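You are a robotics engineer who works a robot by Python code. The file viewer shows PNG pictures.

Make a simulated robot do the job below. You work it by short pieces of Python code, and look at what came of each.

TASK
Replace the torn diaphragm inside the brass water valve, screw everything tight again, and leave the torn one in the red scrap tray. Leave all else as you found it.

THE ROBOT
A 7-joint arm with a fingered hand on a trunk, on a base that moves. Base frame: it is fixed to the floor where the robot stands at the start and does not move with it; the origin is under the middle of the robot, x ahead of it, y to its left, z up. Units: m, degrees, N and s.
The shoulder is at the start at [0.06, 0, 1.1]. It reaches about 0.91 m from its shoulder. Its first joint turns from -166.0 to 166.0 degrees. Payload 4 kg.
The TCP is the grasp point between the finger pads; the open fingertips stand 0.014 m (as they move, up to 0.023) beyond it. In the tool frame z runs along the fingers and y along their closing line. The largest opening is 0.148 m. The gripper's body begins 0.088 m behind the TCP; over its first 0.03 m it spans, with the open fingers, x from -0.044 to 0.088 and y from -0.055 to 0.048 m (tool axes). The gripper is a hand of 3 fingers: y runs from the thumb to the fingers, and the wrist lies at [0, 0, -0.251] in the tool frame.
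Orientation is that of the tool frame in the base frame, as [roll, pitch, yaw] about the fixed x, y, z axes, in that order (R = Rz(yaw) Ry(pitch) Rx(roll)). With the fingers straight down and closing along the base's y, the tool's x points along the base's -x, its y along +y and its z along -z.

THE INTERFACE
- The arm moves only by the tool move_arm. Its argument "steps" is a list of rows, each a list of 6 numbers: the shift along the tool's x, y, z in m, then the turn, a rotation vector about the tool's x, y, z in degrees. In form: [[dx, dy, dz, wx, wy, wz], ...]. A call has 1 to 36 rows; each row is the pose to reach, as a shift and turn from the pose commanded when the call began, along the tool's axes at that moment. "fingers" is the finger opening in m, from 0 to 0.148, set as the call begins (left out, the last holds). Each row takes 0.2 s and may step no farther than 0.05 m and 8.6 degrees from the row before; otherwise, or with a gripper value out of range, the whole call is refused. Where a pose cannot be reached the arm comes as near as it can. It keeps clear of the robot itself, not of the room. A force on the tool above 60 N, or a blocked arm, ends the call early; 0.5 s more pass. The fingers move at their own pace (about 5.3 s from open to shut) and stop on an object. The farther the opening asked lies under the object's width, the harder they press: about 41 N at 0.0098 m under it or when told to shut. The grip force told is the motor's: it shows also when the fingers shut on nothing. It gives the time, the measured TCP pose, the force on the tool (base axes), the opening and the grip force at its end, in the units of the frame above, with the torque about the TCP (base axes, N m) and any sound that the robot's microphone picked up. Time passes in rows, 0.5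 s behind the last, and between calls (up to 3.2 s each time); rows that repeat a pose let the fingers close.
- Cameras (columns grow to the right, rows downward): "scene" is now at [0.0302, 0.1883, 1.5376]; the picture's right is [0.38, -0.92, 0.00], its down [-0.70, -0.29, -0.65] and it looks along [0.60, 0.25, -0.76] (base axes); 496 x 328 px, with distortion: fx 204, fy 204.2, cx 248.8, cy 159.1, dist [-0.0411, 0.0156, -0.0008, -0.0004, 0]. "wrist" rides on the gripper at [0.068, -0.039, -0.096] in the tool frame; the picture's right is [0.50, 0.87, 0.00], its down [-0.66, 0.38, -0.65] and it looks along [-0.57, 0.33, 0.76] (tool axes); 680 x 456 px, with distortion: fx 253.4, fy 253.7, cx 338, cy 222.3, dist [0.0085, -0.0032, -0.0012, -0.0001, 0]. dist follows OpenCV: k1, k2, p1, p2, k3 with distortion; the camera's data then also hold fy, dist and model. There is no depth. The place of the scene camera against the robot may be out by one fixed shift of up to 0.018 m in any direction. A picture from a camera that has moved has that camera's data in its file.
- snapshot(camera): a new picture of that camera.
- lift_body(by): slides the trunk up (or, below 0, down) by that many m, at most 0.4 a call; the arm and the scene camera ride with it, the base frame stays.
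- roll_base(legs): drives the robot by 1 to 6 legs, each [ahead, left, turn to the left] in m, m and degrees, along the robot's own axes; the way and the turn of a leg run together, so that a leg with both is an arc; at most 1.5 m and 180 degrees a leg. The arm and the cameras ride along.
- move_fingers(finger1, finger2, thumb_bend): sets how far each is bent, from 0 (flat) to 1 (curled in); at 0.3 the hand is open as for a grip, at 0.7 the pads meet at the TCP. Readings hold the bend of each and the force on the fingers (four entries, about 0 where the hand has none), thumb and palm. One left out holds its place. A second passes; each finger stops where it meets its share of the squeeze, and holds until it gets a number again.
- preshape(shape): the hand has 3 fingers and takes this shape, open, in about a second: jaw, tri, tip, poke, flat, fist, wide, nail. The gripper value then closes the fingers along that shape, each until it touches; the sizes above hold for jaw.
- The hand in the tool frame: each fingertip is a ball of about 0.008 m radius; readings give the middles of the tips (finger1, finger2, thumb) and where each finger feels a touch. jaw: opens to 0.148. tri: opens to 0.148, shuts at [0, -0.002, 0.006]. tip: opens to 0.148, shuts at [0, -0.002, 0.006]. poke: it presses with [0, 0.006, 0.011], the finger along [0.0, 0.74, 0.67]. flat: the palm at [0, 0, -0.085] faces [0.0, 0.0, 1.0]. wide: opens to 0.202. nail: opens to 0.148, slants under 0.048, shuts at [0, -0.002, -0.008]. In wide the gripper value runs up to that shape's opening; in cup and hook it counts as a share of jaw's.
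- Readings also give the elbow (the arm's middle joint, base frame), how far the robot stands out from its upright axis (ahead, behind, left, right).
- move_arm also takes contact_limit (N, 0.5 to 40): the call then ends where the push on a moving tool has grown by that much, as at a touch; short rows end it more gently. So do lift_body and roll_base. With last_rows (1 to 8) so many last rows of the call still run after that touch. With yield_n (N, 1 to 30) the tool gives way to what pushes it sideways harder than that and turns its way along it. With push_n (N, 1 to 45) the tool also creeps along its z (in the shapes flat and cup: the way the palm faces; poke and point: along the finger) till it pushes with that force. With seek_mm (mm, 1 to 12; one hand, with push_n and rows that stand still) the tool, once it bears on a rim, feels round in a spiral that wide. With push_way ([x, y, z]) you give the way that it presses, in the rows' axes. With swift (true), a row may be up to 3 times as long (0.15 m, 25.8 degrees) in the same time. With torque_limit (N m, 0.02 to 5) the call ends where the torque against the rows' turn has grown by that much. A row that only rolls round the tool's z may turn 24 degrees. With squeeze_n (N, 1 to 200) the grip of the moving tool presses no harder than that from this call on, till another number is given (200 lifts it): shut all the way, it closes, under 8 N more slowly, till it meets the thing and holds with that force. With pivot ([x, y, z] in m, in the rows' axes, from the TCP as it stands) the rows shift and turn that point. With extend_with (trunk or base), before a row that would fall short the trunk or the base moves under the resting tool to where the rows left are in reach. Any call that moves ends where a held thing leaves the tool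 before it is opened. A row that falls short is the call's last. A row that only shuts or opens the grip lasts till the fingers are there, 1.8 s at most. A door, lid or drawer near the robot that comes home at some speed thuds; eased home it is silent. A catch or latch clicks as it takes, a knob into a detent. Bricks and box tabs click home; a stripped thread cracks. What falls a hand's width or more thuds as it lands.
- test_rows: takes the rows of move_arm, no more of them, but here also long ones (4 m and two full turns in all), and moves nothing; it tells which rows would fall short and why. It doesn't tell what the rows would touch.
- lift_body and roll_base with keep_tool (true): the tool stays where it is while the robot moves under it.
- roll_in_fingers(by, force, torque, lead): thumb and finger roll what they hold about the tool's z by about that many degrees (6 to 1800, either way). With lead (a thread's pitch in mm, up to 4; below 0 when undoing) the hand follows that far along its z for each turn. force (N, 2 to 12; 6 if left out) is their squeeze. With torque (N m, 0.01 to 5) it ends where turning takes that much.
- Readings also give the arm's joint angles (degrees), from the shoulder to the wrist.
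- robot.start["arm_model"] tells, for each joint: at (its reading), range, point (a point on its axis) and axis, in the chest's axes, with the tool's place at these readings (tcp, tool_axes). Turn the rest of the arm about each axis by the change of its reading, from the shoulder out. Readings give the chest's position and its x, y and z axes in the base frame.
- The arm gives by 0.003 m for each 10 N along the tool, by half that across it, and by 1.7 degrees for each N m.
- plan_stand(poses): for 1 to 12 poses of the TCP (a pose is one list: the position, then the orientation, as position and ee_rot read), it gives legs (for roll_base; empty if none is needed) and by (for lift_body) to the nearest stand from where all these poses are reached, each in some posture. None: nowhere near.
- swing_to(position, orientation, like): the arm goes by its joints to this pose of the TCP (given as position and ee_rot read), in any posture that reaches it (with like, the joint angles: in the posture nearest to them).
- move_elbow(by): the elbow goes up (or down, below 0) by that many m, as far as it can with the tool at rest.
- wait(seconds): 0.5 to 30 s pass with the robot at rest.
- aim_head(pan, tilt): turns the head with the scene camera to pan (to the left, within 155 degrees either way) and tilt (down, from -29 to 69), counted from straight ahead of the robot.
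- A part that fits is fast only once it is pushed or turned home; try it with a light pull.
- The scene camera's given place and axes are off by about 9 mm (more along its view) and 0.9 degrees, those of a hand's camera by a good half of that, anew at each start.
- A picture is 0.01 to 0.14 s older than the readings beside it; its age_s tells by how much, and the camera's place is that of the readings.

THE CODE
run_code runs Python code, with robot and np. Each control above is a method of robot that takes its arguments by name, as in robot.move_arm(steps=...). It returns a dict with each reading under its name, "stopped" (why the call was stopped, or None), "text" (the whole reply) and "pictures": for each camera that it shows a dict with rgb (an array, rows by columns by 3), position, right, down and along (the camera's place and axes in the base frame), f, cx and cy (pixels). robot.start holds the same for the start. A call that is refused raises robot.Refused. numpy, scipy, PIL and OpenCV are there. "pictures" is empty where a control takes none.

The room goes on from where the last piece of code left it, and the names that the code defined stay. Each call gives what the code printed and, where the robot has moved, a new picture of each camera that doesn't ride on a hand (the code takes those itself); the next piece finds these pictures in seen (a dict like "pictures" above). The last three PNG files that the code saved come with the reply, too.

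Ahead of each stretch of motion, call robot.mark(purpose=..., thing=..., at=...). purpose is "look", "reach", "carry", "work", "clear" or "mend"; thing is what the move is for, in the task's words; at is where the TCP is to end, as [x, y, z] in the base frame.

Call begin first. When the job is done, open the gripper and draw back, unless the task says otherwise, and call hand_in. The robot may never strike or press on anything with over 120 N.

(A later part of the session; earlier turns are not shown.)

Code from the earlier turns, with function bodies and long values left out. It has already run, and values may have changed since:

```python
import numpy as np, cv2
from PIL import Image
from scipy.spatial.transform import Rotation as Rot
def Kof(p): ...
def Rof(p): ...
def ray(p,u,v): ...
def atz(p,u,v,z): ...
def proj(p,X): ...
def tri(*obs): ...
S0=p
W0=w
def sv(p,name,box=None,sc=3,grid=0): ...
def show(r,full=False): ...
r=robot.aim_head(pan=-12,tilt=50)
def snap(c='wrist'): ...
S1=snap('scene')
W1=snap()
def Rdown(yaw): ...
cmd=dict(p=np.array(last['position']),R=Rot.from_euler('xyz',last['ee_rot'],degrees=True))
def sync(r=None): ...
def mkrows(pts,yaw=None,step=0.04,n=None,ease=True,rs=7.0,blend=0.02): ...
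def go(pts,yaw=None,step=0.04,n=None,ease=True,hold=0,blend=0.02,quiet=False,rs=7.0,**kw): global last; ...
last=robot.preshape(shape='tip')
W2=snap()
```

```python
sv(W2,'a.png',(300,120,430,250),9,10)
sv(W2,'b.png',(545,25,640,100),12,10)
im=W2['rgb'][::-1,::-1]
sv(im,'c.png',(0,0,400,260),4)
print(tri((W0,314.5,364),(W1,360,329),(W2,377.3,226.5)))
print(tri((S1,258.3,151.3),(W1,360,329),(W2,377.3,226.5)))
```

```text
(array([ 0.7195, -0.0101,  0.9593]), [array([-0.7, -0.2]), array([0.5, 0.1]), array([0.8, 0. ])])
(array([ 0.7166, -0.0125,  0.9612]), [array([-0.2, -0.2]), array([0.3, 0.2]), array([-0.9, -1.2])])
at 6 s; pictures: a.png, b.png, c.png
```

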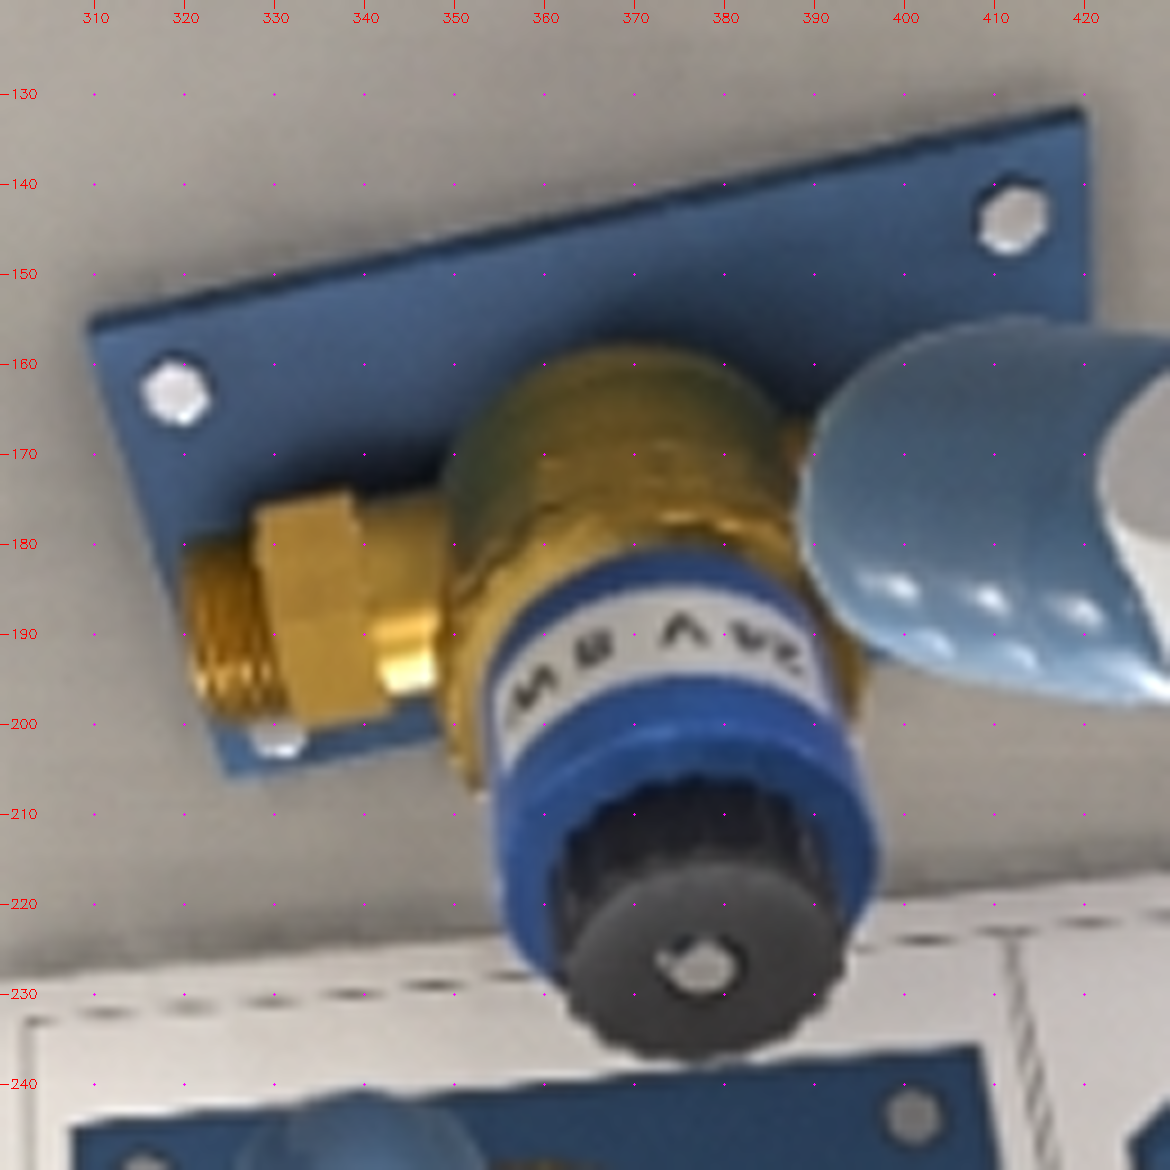

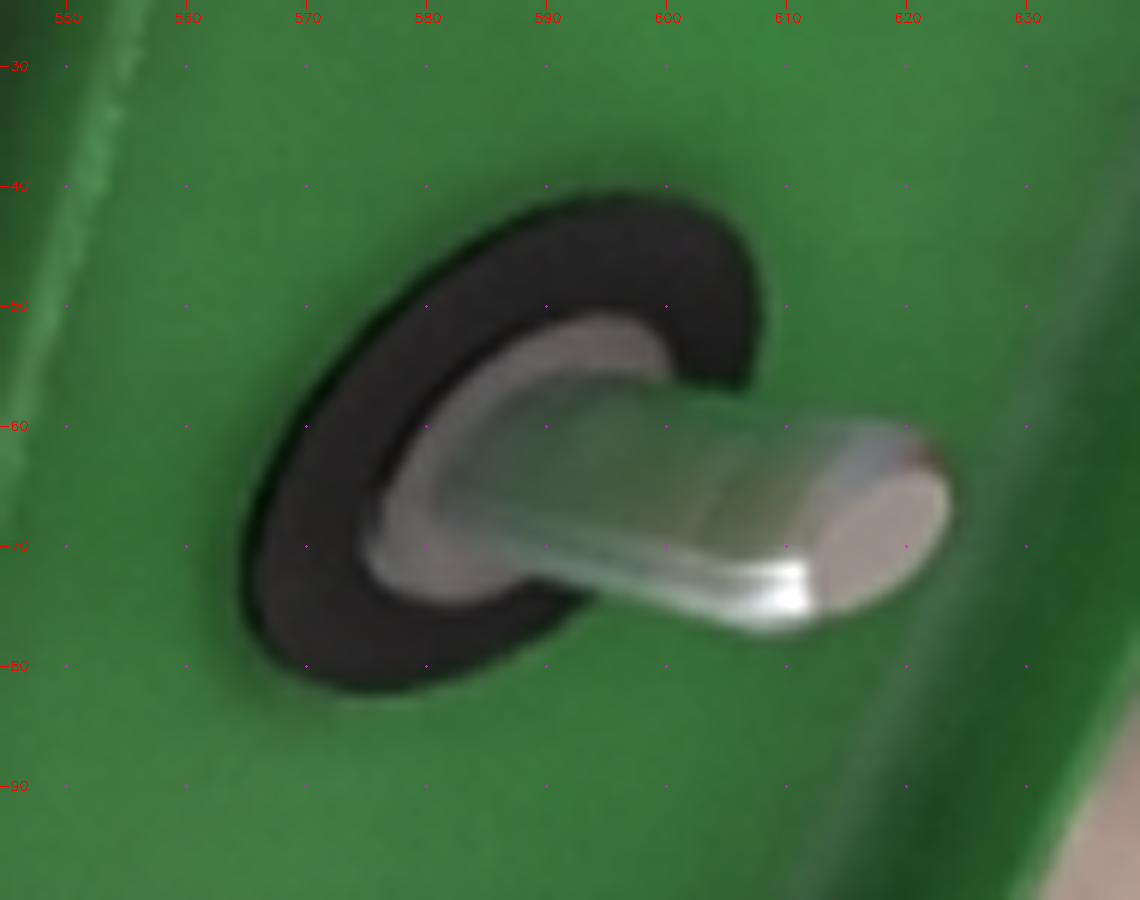

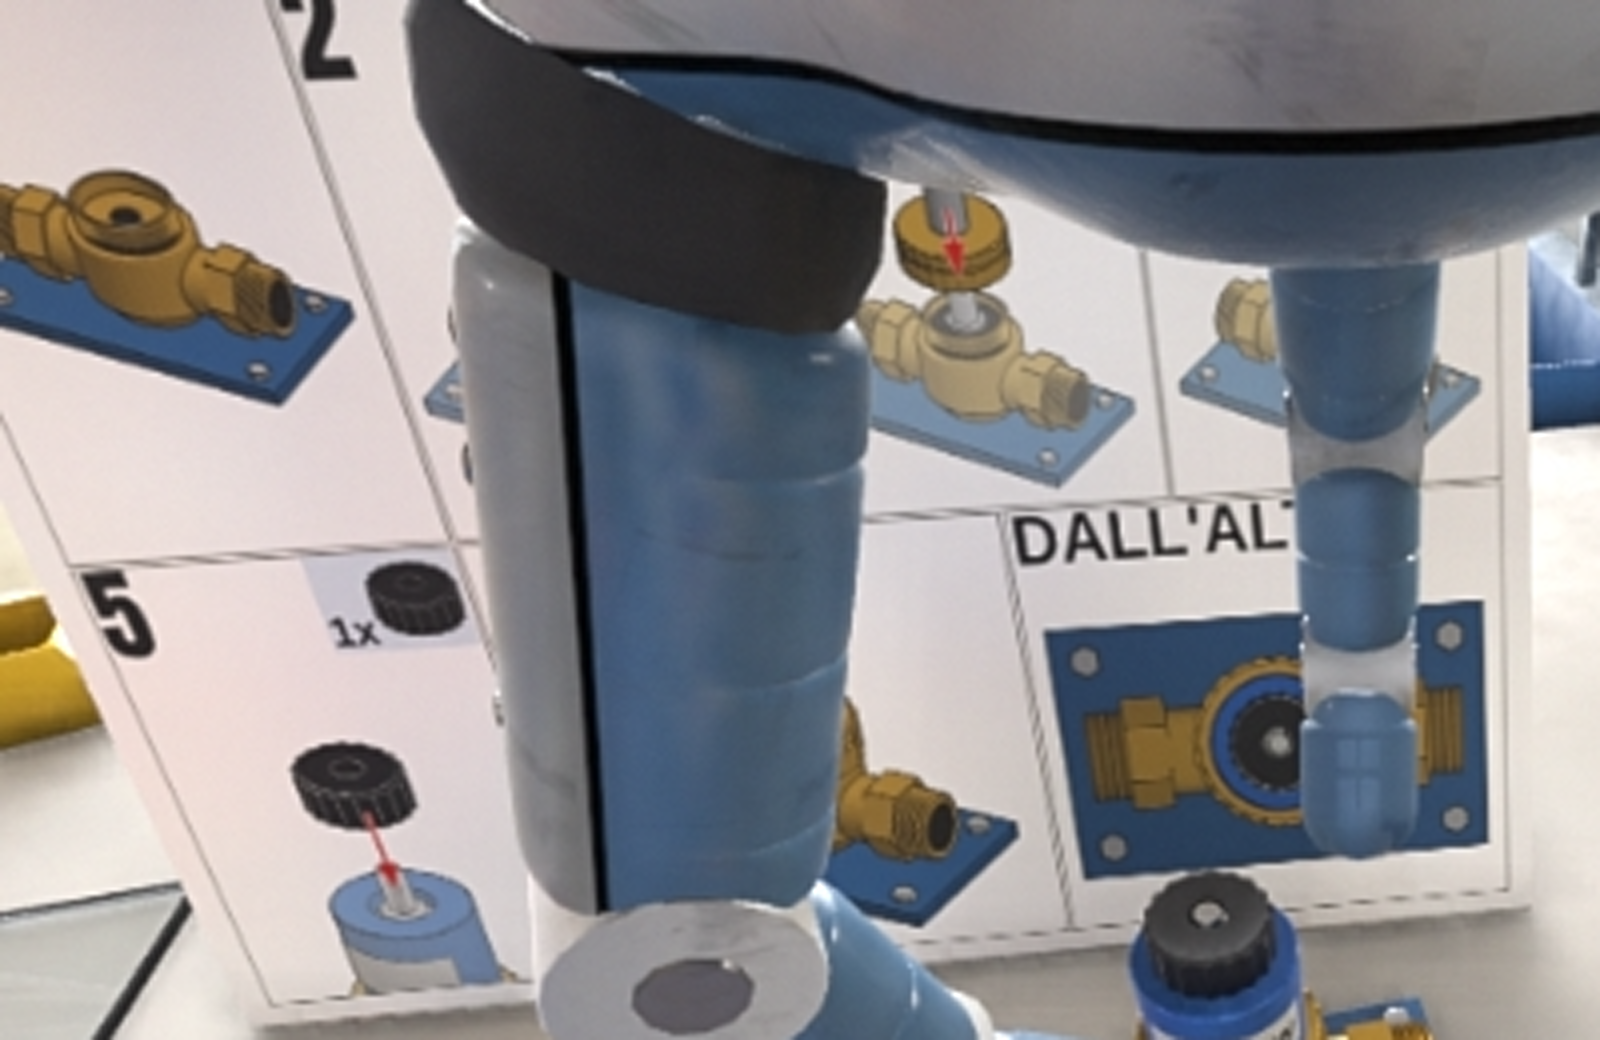

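```python
r2=last
go([0.717,-0.011,0.988],yaw=140,fingers=0.046)
r3=last
W3=snap();sv(W3,'a.png',sc=2,grid=20);sv(W3,'b.png',(240,60,440,270),6,10)
S3=snap('scene');sv(S3,'c.png',(220,110,300,190),12,10)
```

```text
{'stopped': None, 'time_s': 7.7, 'position': [0.7166, -0.012, 0.9896], 'ee_rot': [-179.7, -0.1, 139.8], 'ft_force': [-0.3, 0.9, -0.3], 'moment': [-0.01, 0.01, -0.01], 'grip_width': 0.0451, 'grip_force': 0.0, 'finger forces': [0.1, 0.1, 0.0, 0.0, 0.0, 0.0], 'fingertips': [[0.0257, 0.0157, 0.0063], [-0.0261, 0.0157, 0.0061], [-0.0003, -0.0306, 0.0062]], 'joint angles': [11.6, 28.1, 13.6, 94.7, -7.7, 58.2, -45.4]}
  EXTRA ["joints allow a turn about the tool's z of: [270.0, -170.0]"]
at 8 s; pictures: scene, a.png, b.png, c.png
```

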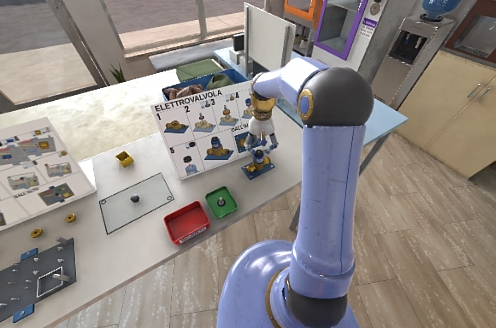

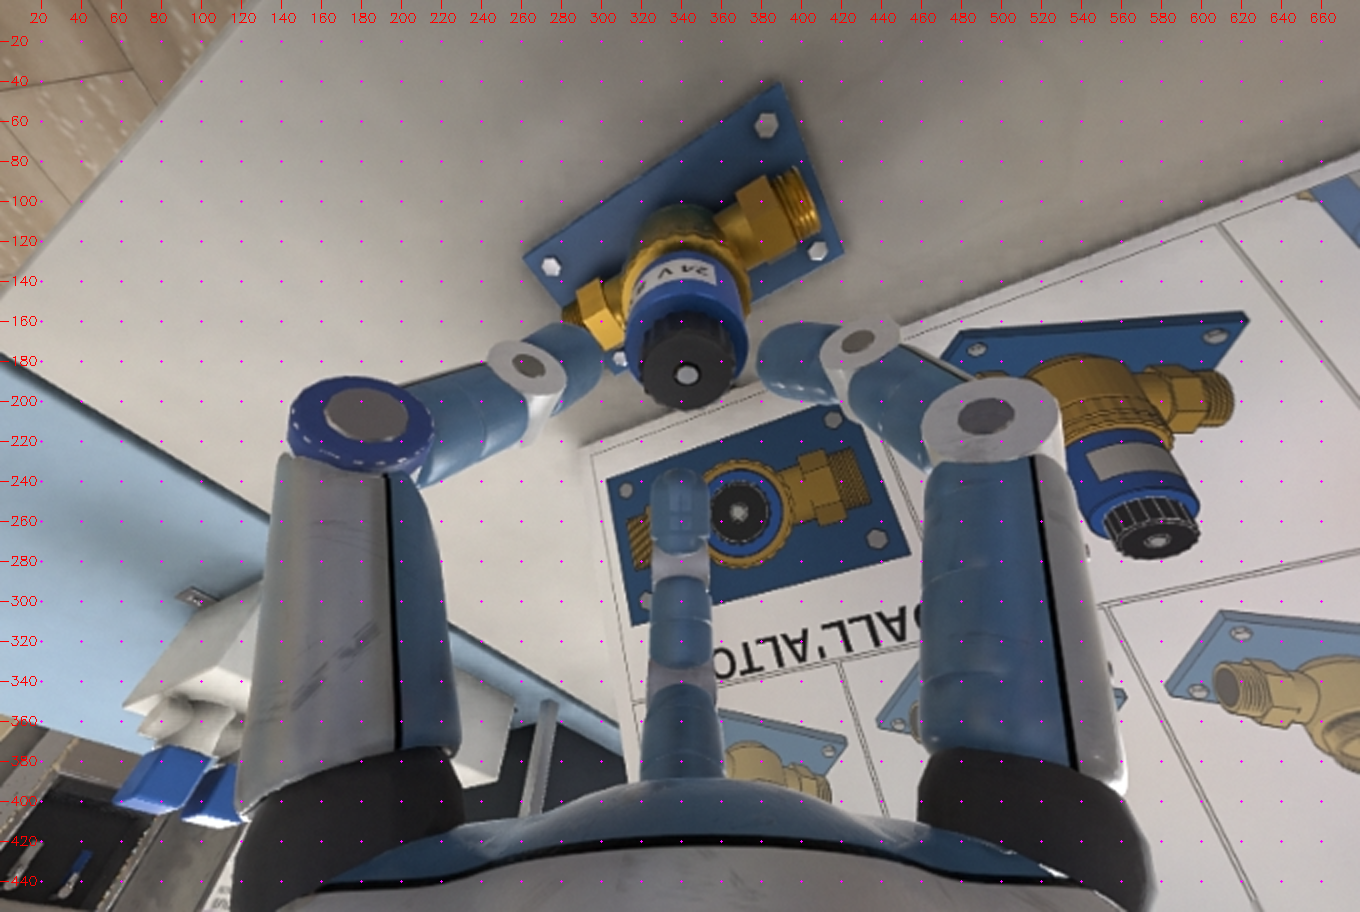

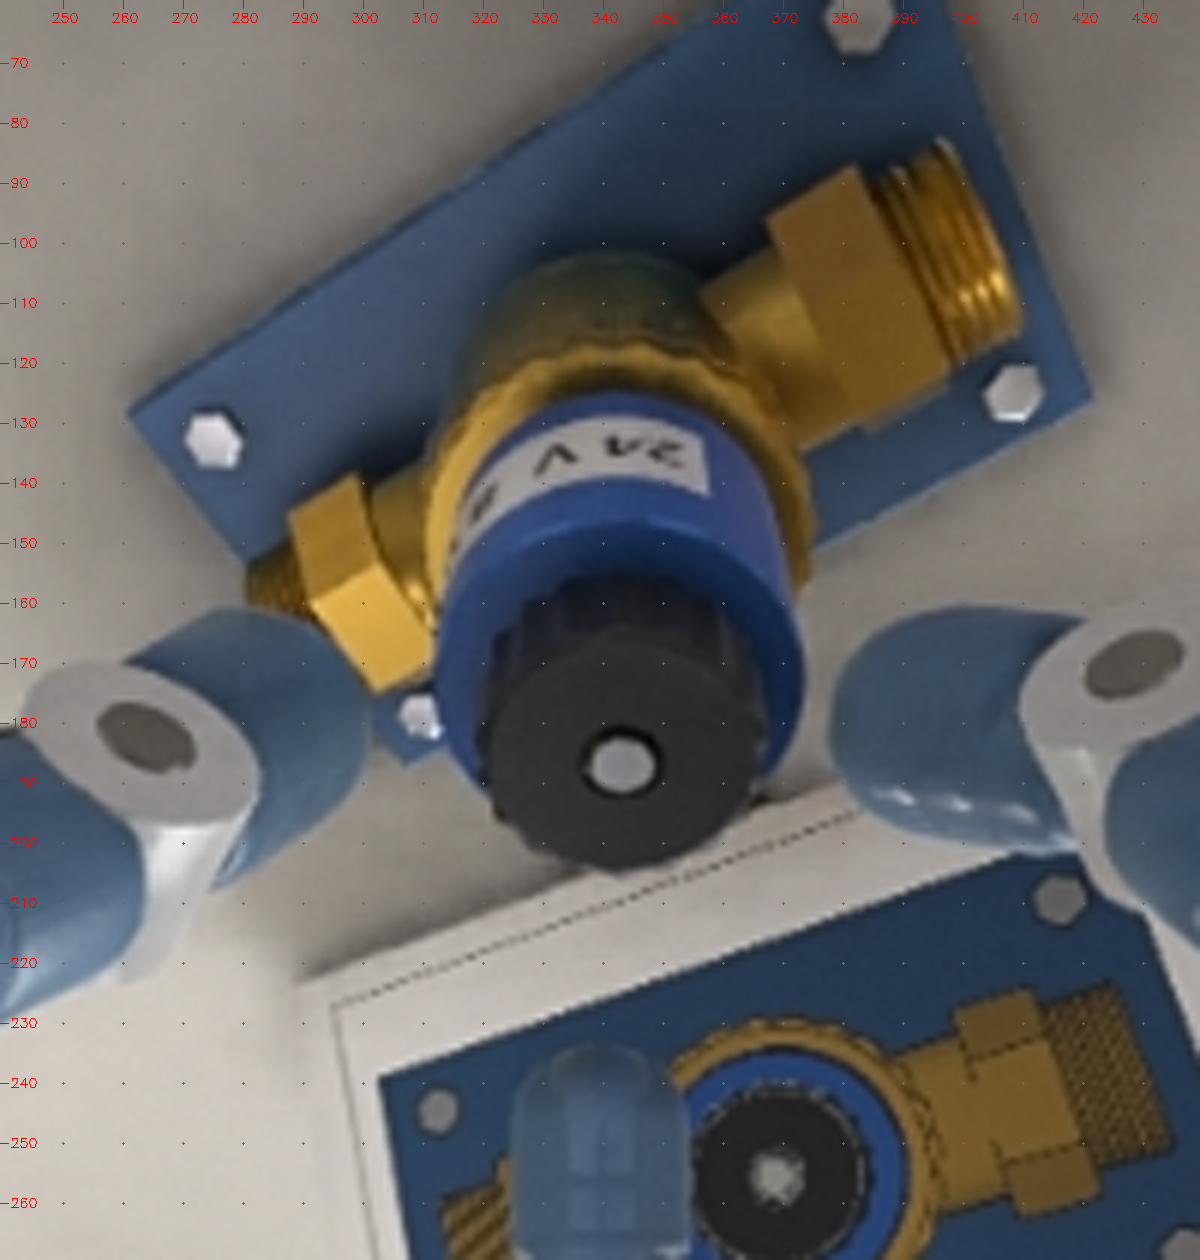

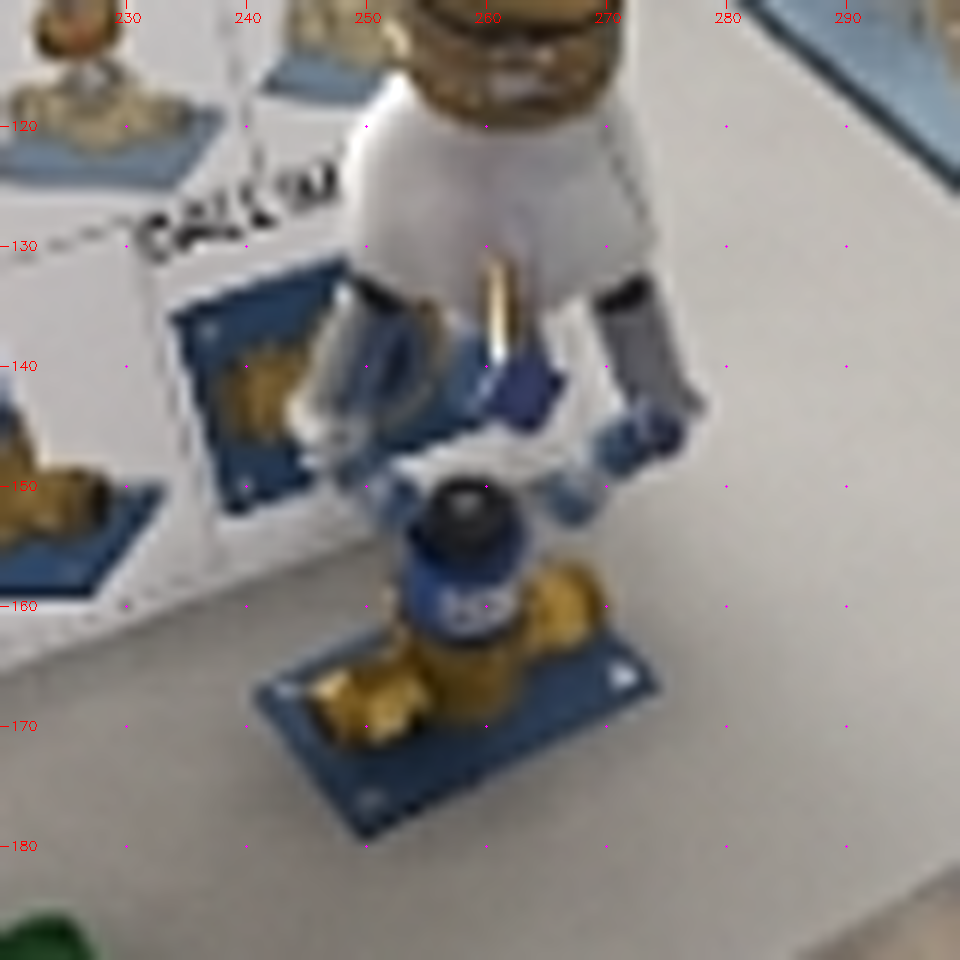

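```python
def pose(r): return np.array(r['position']),Rot.from_euler('xyz',r['ee_rot'],degrees=True)
for W,r in ((W0,robot.start),(W2,r2),(W3,r3)):
    P,R=pose(r);print(R.inv().apply(W['position']-P),(R.inv()*Rot.from_matrix(Rof(W))).as_rotvec(degrees=True))
def overlay(W,name,box,sc,curves=[],balls=[],grid=10):
    sv(W,name,box,sc,grid);im=np.array(Image.open(name))
    for c in curves:
        q=(proj(W,c)-box[:2]+.5)*sc
        if len(q)==1: cv2.drawMarker(im,tuple(q[0].astype(int).tolist()),(0,255,0),0,12,1)
        else: cv2.polylines(im,[(q*16).astype(np.int32)],False,(0,255,0),1,cv2.LINE_AA,4)
    for c,rad in balls:
        d=c-W['position'];d/=np.linalg.norm(d);a=np.cross(d,[1,0,0]);a/=np.linalg.norm(a);b=np.cross(d,a)
        t=np.linspace(0,2*np.pi,50)[:,None];q=(proj(W,c+rad*(np.cos(t)*a+np.sin(t)*b))-box[:2]+.5)*sc
        cv2.polylines(im,[(q*16).astype(np.int32)],False,(255,255,0),1,cv2.LINE_AA,4)
    Image.fromarray(im).save(name)
def tips(r):
    P,R=pose(r);return P+R.apply(r['fingertips'])
def circ(c,rad):
    t=np.linspace(0,2*np.pi,60);return np.array(c)+rad*np.stack([np.cos(t),np.sin(t),0*t],1)
overlay(W3,'a.png',(230,130,450,290),6,balls=[(t,.008) for t in tips(r3)])
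overlay(W0,'b.png',(110,80,570,340),3,balls=[(t,.008) for t in tips(robot.start)],grid=20)
print(tri((W1,360,329),(W2,377.3,226.5),(W3,343,186.8)))
print(tri((W1,333,273.2),(W2,319,163.4),(W3,275,133)))
print(tri((W1,385.3,278.2),(W2,412.2,143.9),(W3,382.5,62.5)))
print(tri((W1,329,266.3),(W2,309.3,154.5),(W3,260.7,127.8)))
sv(W3,'c.png',(250,20,480,330),4,10)
```

```text
[ 0.0673 -0.0381 -0.0965] [-37.0468 -21.3206  57.2228]
[ 0.068  -0.0393 -0.0971] [-36.9826 -21.31    57.2441]
[ 0.0674 -0.0386 -0.0951] [-37.1587 -21.3872  57.3717]
(array([ 0.7214, -0.0099,  0.958 ]), [array([-0.1, -0.2]), array([0.4, 0.6]), array([-0.5, -0.5])])
(array([ 0.7156, -0.068 ,  0.8655]), [array([-0.,  0.]), array([0.1, 0.1]), array([-0.1, -0.1])])
(array([0.6792, 0.0287, 0.8647]), [array([-0.2,  0.1]), array([-0.3,  0.2]), array([ 0.6, -0.9])])
(array([ 0.7104, -0.0804,  0.858 ]), [array([-0.3,  0.3]), array([-0.3,  0.4]), array([ 0.5, -1.4])])
at 8 s; pictures: a.png, b.png, c.png
```

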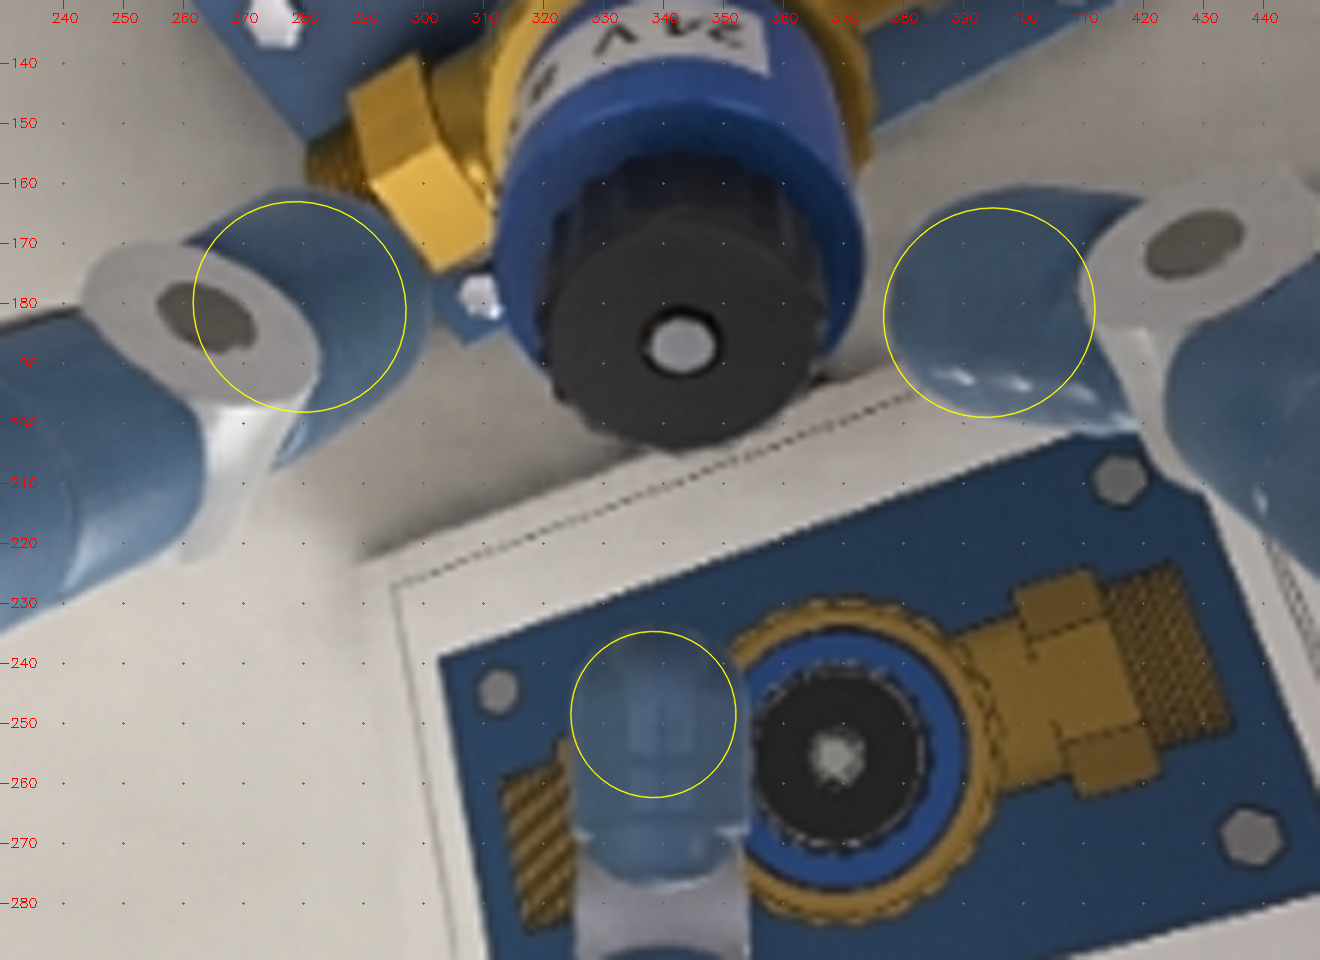

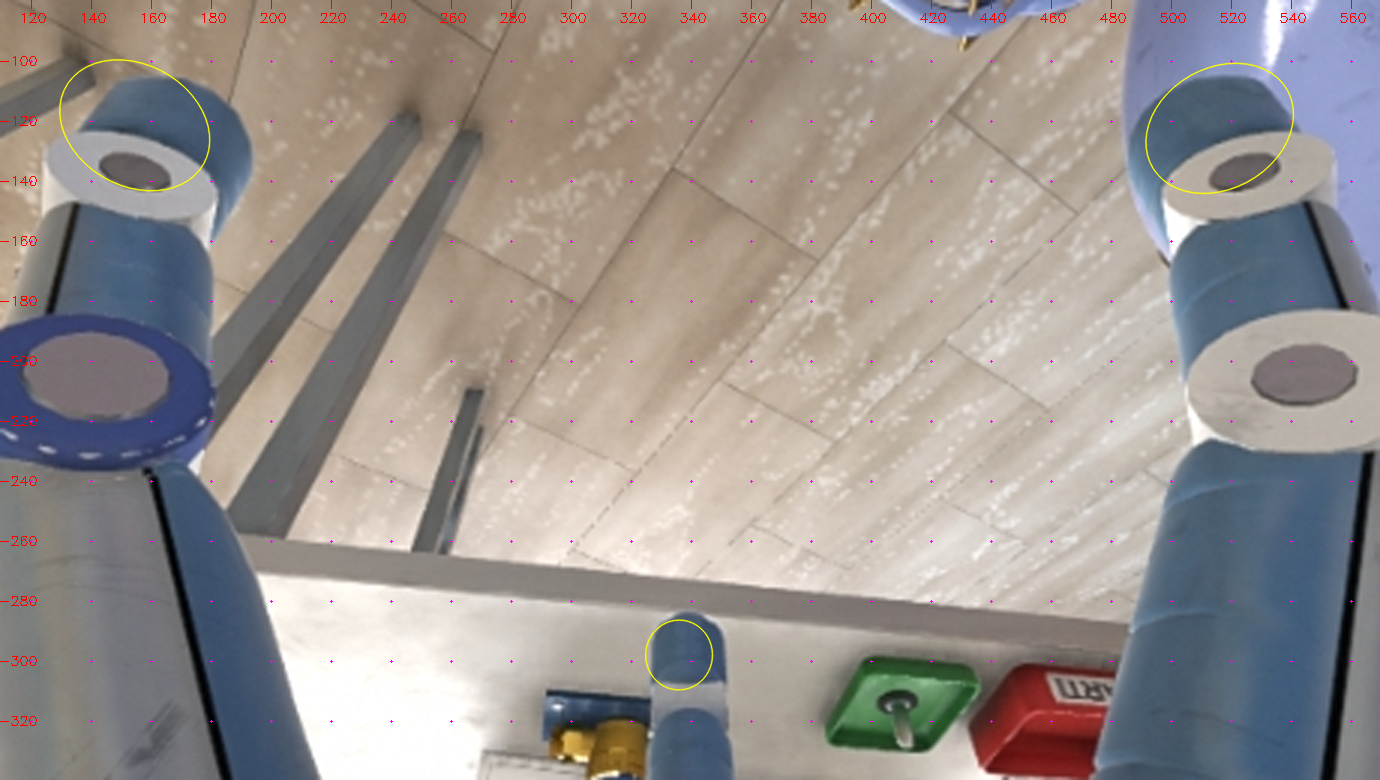

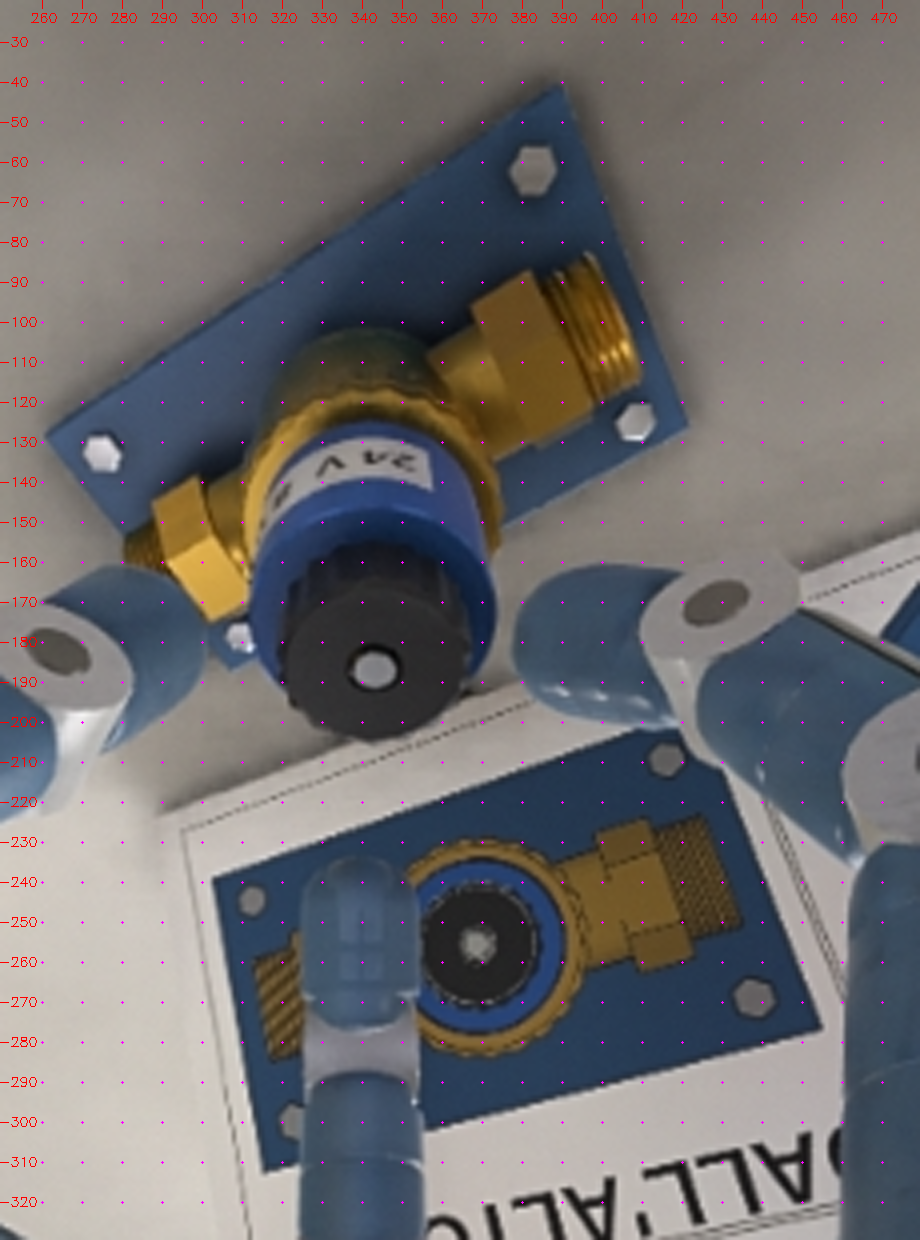

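```python
from scipy.optimize import least_squares
TC=np.array([0.0677,-0.0389,-0.0963]);RC=Rot.from_rotvec([-37.05,-21.35,57.28],degrees=True)
IM=dict(W0=W0,W1=W1,W2=W2,W3=W3)
OBS=dict(
 stud=dict(W0=(314.5,364),W1=(360,329),W2=(377.6,227),W3=(343.1,187)),
 bFR=dict(W0=(295.2,315.2),W1=(333,273.2),W2=(319,163.4),W3=(275,133)),
 bFL=dict(W1=(385.3,278.2),W2=(412.2,143.9),W3=(382.5,62.3)),
 cFR=dict(W0=(291.8,309.2),W1=(329,266.3),W2=(309.3,154.5),W3=(260.7,127.6)),
 cFL=dict(W1=(391,272.3),W2=(419.7,131.3),W3=(389.3,40)),
 cBR=dict(W1=(324.2,290.2),W2=(324.5,206),W3=(307.3,187.3)),
 pc=dict(W2=(307.3,244.8),W3=(302.5,239.2)),
 pb=dict(W2=(401,243.6),W3=(416,209.5)),
 pm=dict(W0=(298.5,362.5),W2=(359.5,269.5),W3=(369,255.7)),
 dtop=dict(W0=(411.5,328),W1=(475.5,286),W2=(617.7,69.3)),
)
TIPS=[(robot.start['fingertips'],[(510,127),(339,295.5),(168,127)]),(r2['fingertips'],[(408.5,175),(339.5,255.5),(268,173.5)]),(r3['fingertips'],[(397,181),(339.5,248.5),(282,180.5)])]
def corr(W,x):
    R=Rof(W);Q=dict(W);R2=R@Rot.from_rotvec(x[3:6]).as_matrix()
    Q['position']=W['position']+R@x[:3];Q['right'],Q['down'],Q['along']=R2.T;return Q
Wt=dict(W0);Wt['position']=TC;Wt['right'],Wt['down'],Wt['along']=RC.as_matrix().T
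def BA(usetips=True,extra=None):
    ims=list(IM);pn=list(OBS)
    X0=np.concatenate([tri(*[(IM[i],*uv) for i,uv in OBS[k].items()])[0] for k in pn])
    def f(x):
        res=[x[:3]/0.004,x[3:6]/0.008];C={}
        for j,i in enumerate(ims):
            e=x[6+6*j:12+6*j];res+=[e[:3]/0.0004,e[3:]/0.0015];C[i]=corr(IM[i],x[:6]+e)
        X=x[6+6*len(ims):].reshape(-1,3)
        for j,k in enumerate(pn):
            for i,uv in OBS[k].items():res.append((proj(C[i],X[j])[0]-uv)/0.35)
        if usetips:
            for t,uv in TIPS:res.append(((proj(corr(Wt,x[:6]),np.array(t))-uv)/1.5).ravel())
        if extra:res.append(extra(dict(zip(pn,X)),x))
        return np.concatenate(res)
    s=least_squares(f,np.r_[np.zeros(6+6*len(ims)),X0],x_scale=0.001)
    cov=np.linalg.inv(s.jac.T@s.jac);sd=np.sqrt(np.diag(cov))
    print('cost',s.cost,'he',s.x[:3],np.degrees(s.x[3:6]),'sd',sd[:3],np.degrees(sd[3:6]))
    X=s.x[6+6*len(ims):].reshape(-1,3)
    for j,k in enumerate(pn):print(k,X[j],sd[6+6*len(ims):].reshape(-1,3)[j])
    return s.x[:6],{i:corr(IM[i],s.x[:6]+s.x[6+6*j:12+6*j]) for j,i in enumerate(ims)},dict(zip(pn,X))
BA(False);HE,CAM,PT=BA(True)
```

```text
cost 11.863789837612005 he [-0.0015  0.0001 -0.    ] [0.0842 0.1268 0.374 ] sd [0.0026 0.0033 0.0035] [0.1154 0.2709 0.2811]
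stud [ 0.7219 -0.0107  0.9574] [0.0024 0.0026 0.0042]
bFR [ 0.7152 -0.0686  0.865 ] [0.0022 0.0025 0.0043]
bFL [0.6792 0.0281 0.8651] [0.0026 0.0029 0.0043]
cFR [ 0.7103 -0.0812  0.8572] [0.0022 0.0024 0.0043]
cFL [0.6678 0.035  0.856 ] [0.0026 0.003  0.0044]
cBR [ 0.7763 -0.0559  0.8623] [0.0023 0.0025 0.0044]
pc [ 0.8287 -0.0735  0.8833] [0.0028 0.0024 0.0047]
pb [0.8011 0.0481 0.8928] [0.0034 0.003  0.005 ]
pm [ 0.8314 -0.0028  0.9169] [0.0027 0.0027 0.0044]
dtop [0.5863 0.1576 0.8965] [0.0032 0.0033 0.0043]
cost 23.44344675811725 he [-0.0015  0.0005 -0.0036] [0.0906 0.1828 0.1957] sd [0.0006 0.0004 0.0005] [0.1091 0.1902 0.2099]
stud [ 0.7202 -0.0104  0.9601] [0.0008 0.0005 0.001 ]
bFR [ 0.7136 -0.0686  0.8677] [0.0007 0.0008 0.0012]
bFL [0.6771 0.0282 0.8676] [0.0007 0.0008 0.0014]
cFR [ 0.7087 -0.0812  0.8599] [0.0007 0.0008 0.0012]
cFL [0.6657 0.0351 0.8585] [0.0007 0.0009 0.0014]
cBR [ 0.7746 -0.0557  0.865 ] [0.0011 0.0008 0.0015]
pc [ 0.8272 -0.0731  0.886 ] [0.0021 0.0009 0.0022]
pb [0.7992 0.0486 0.8954] [0.0026 0.0012 0.003 ]
pm [ 0.8297 -0.0022  0.9195] [0.0018 0.0007 0.0016]
dtop [0.5837 0.1575 0.899 ] [0.0008 0.0012 0.0014]
at 8 s; pictures: none, as the robot has not moved
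```

```python
AX=np.array([0.7202,-0.0104])
def stack(ax,L): return [circ([ax[0],ax[1],z],r) for z,r in L]
L=[(0.9605,0.0135),(0.9465,0.0135),(0.9455,0.0188),(0.9135,0.0188),(0.913,0.0235),(0.901,0.0235),(0.864,0.022)]
overlay(CAM['W3'],'a.png',(290,90,400,215),9,stack(AX,L))
overlay(CAM['W2'],'b.png',(330,145,415,245),11,stack(AX,L))
overlay(CAM['W1'],'c.png',(335,270,395,340),16,stack(AX,L))
```

```text
at 8 s; pictures: a.png, b.png, c.png
```

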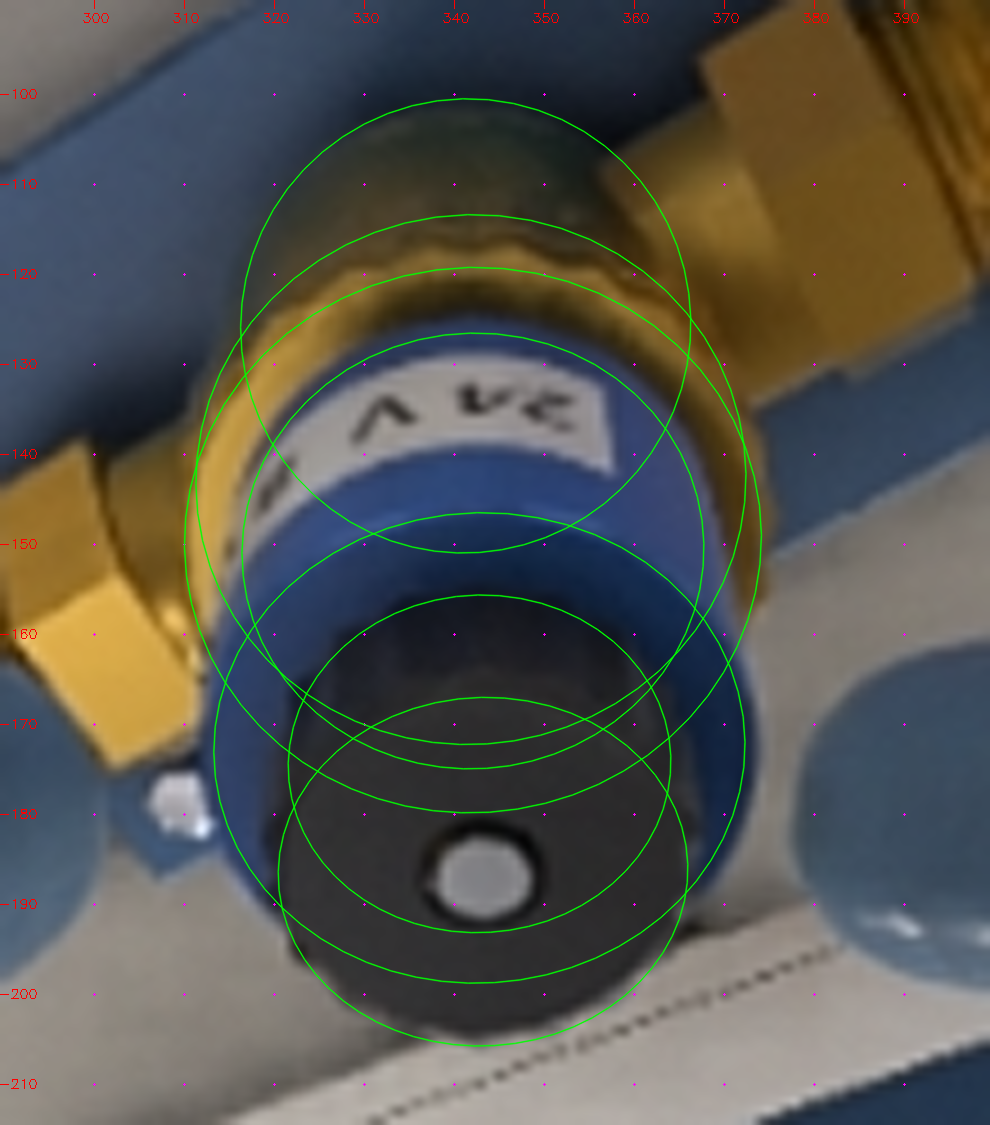

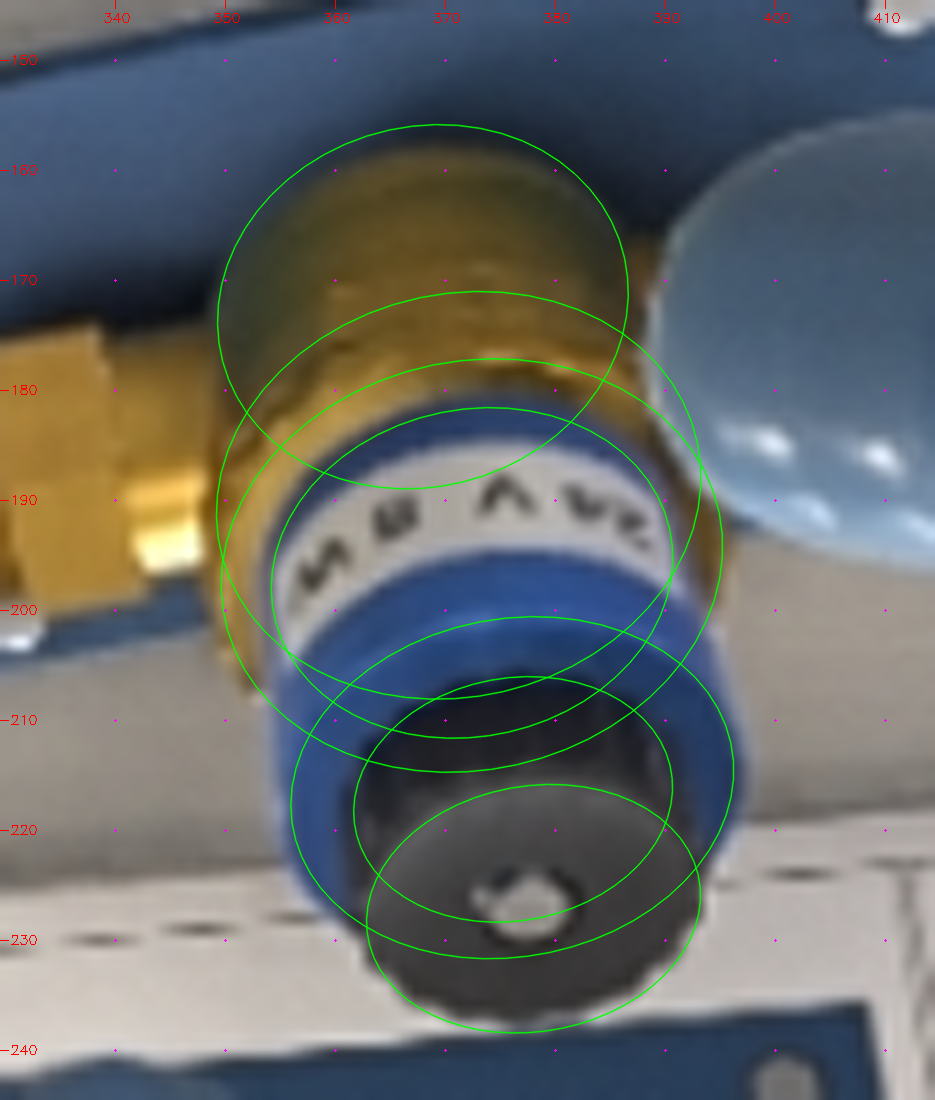

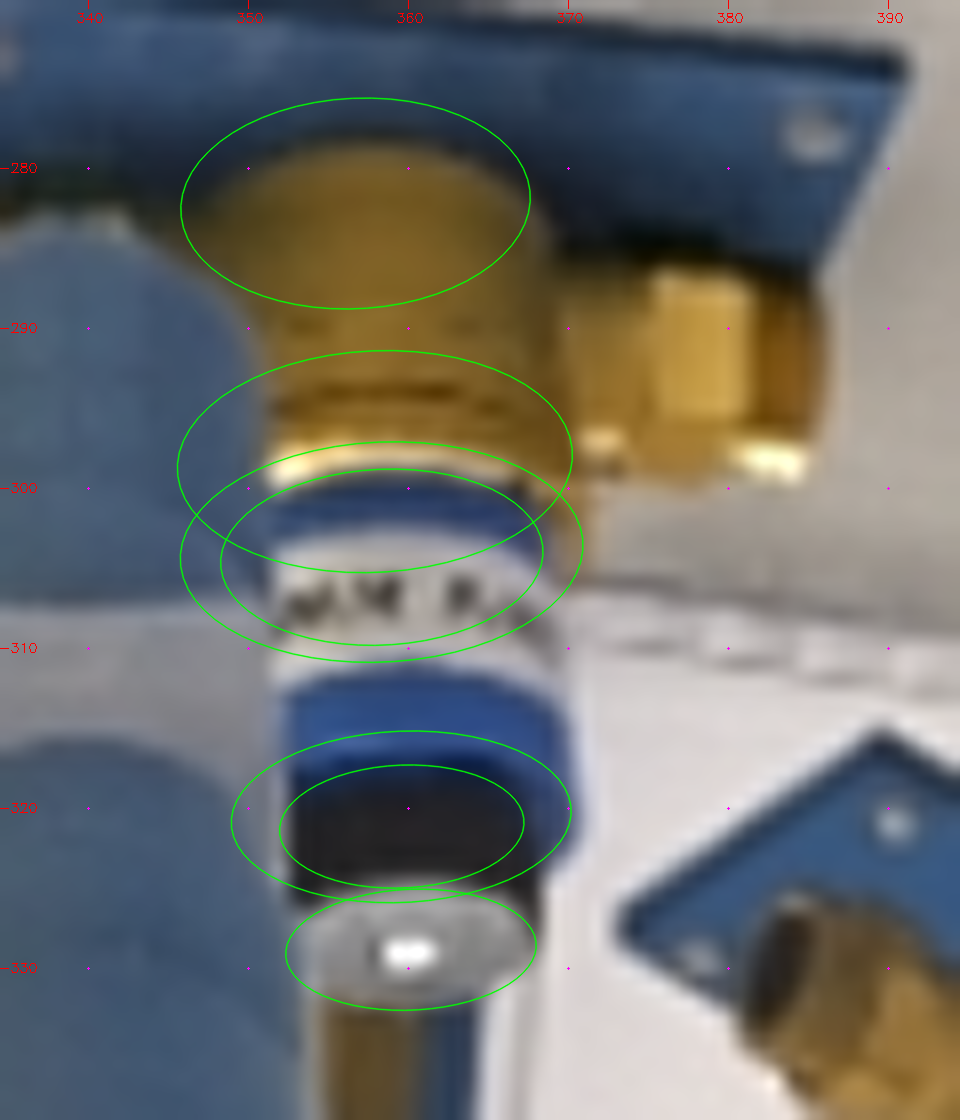

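```python
robot.mark(purpose='reach',thing='black nut of the valve',at=[0.7202,-0.0104,0.9615])
go([0.7202,-0.0104,0.9615],step=0.012,fingers=0.04,contact_limit=5)
r4=last;W4=snap()
def C(W): return corr(W,HE)
L=[(0.9595,0.0143),(0.947,0.0143),(0.947,0.0195),(0.914,0.0195),(0.914,0.0245)]
overlay(C(W4),'a.png',(260,100,420,280),6,stack(AX,L),balls=[(t,.008) for t in tips(r4)])
```

```text
{'stopped': None, 'time_s': 9.2, 'position': [0.7204, -0.0123, 0.9611], 'ee_rot': [-179.9, 0.1, 139.9], 'ft_force': [0.0, -0.9, -1.0], 'moment': [-0.02, 0.01, -0.01], 'grip_width': 0.0397, 'grip_force': 0.1, 'finger forces': [0.1, 0.0, 0.0, 0.0, 0.0, 0.0], 'fingertips': [[0.0246, 0.0135, 0.0065], [-0.0239, 0.014, 0.0057], [0.0002, -0.0282, 0.0062]], 'joint angles': [11.2, 30.7, 13.2, 95.8, -8.4, 54.5, -44.8]}
  EXTRA ["joints allow a turn about the tool's z of: [270.0, -160.0]"]
at 9 s; pictures: scene, a.png
```

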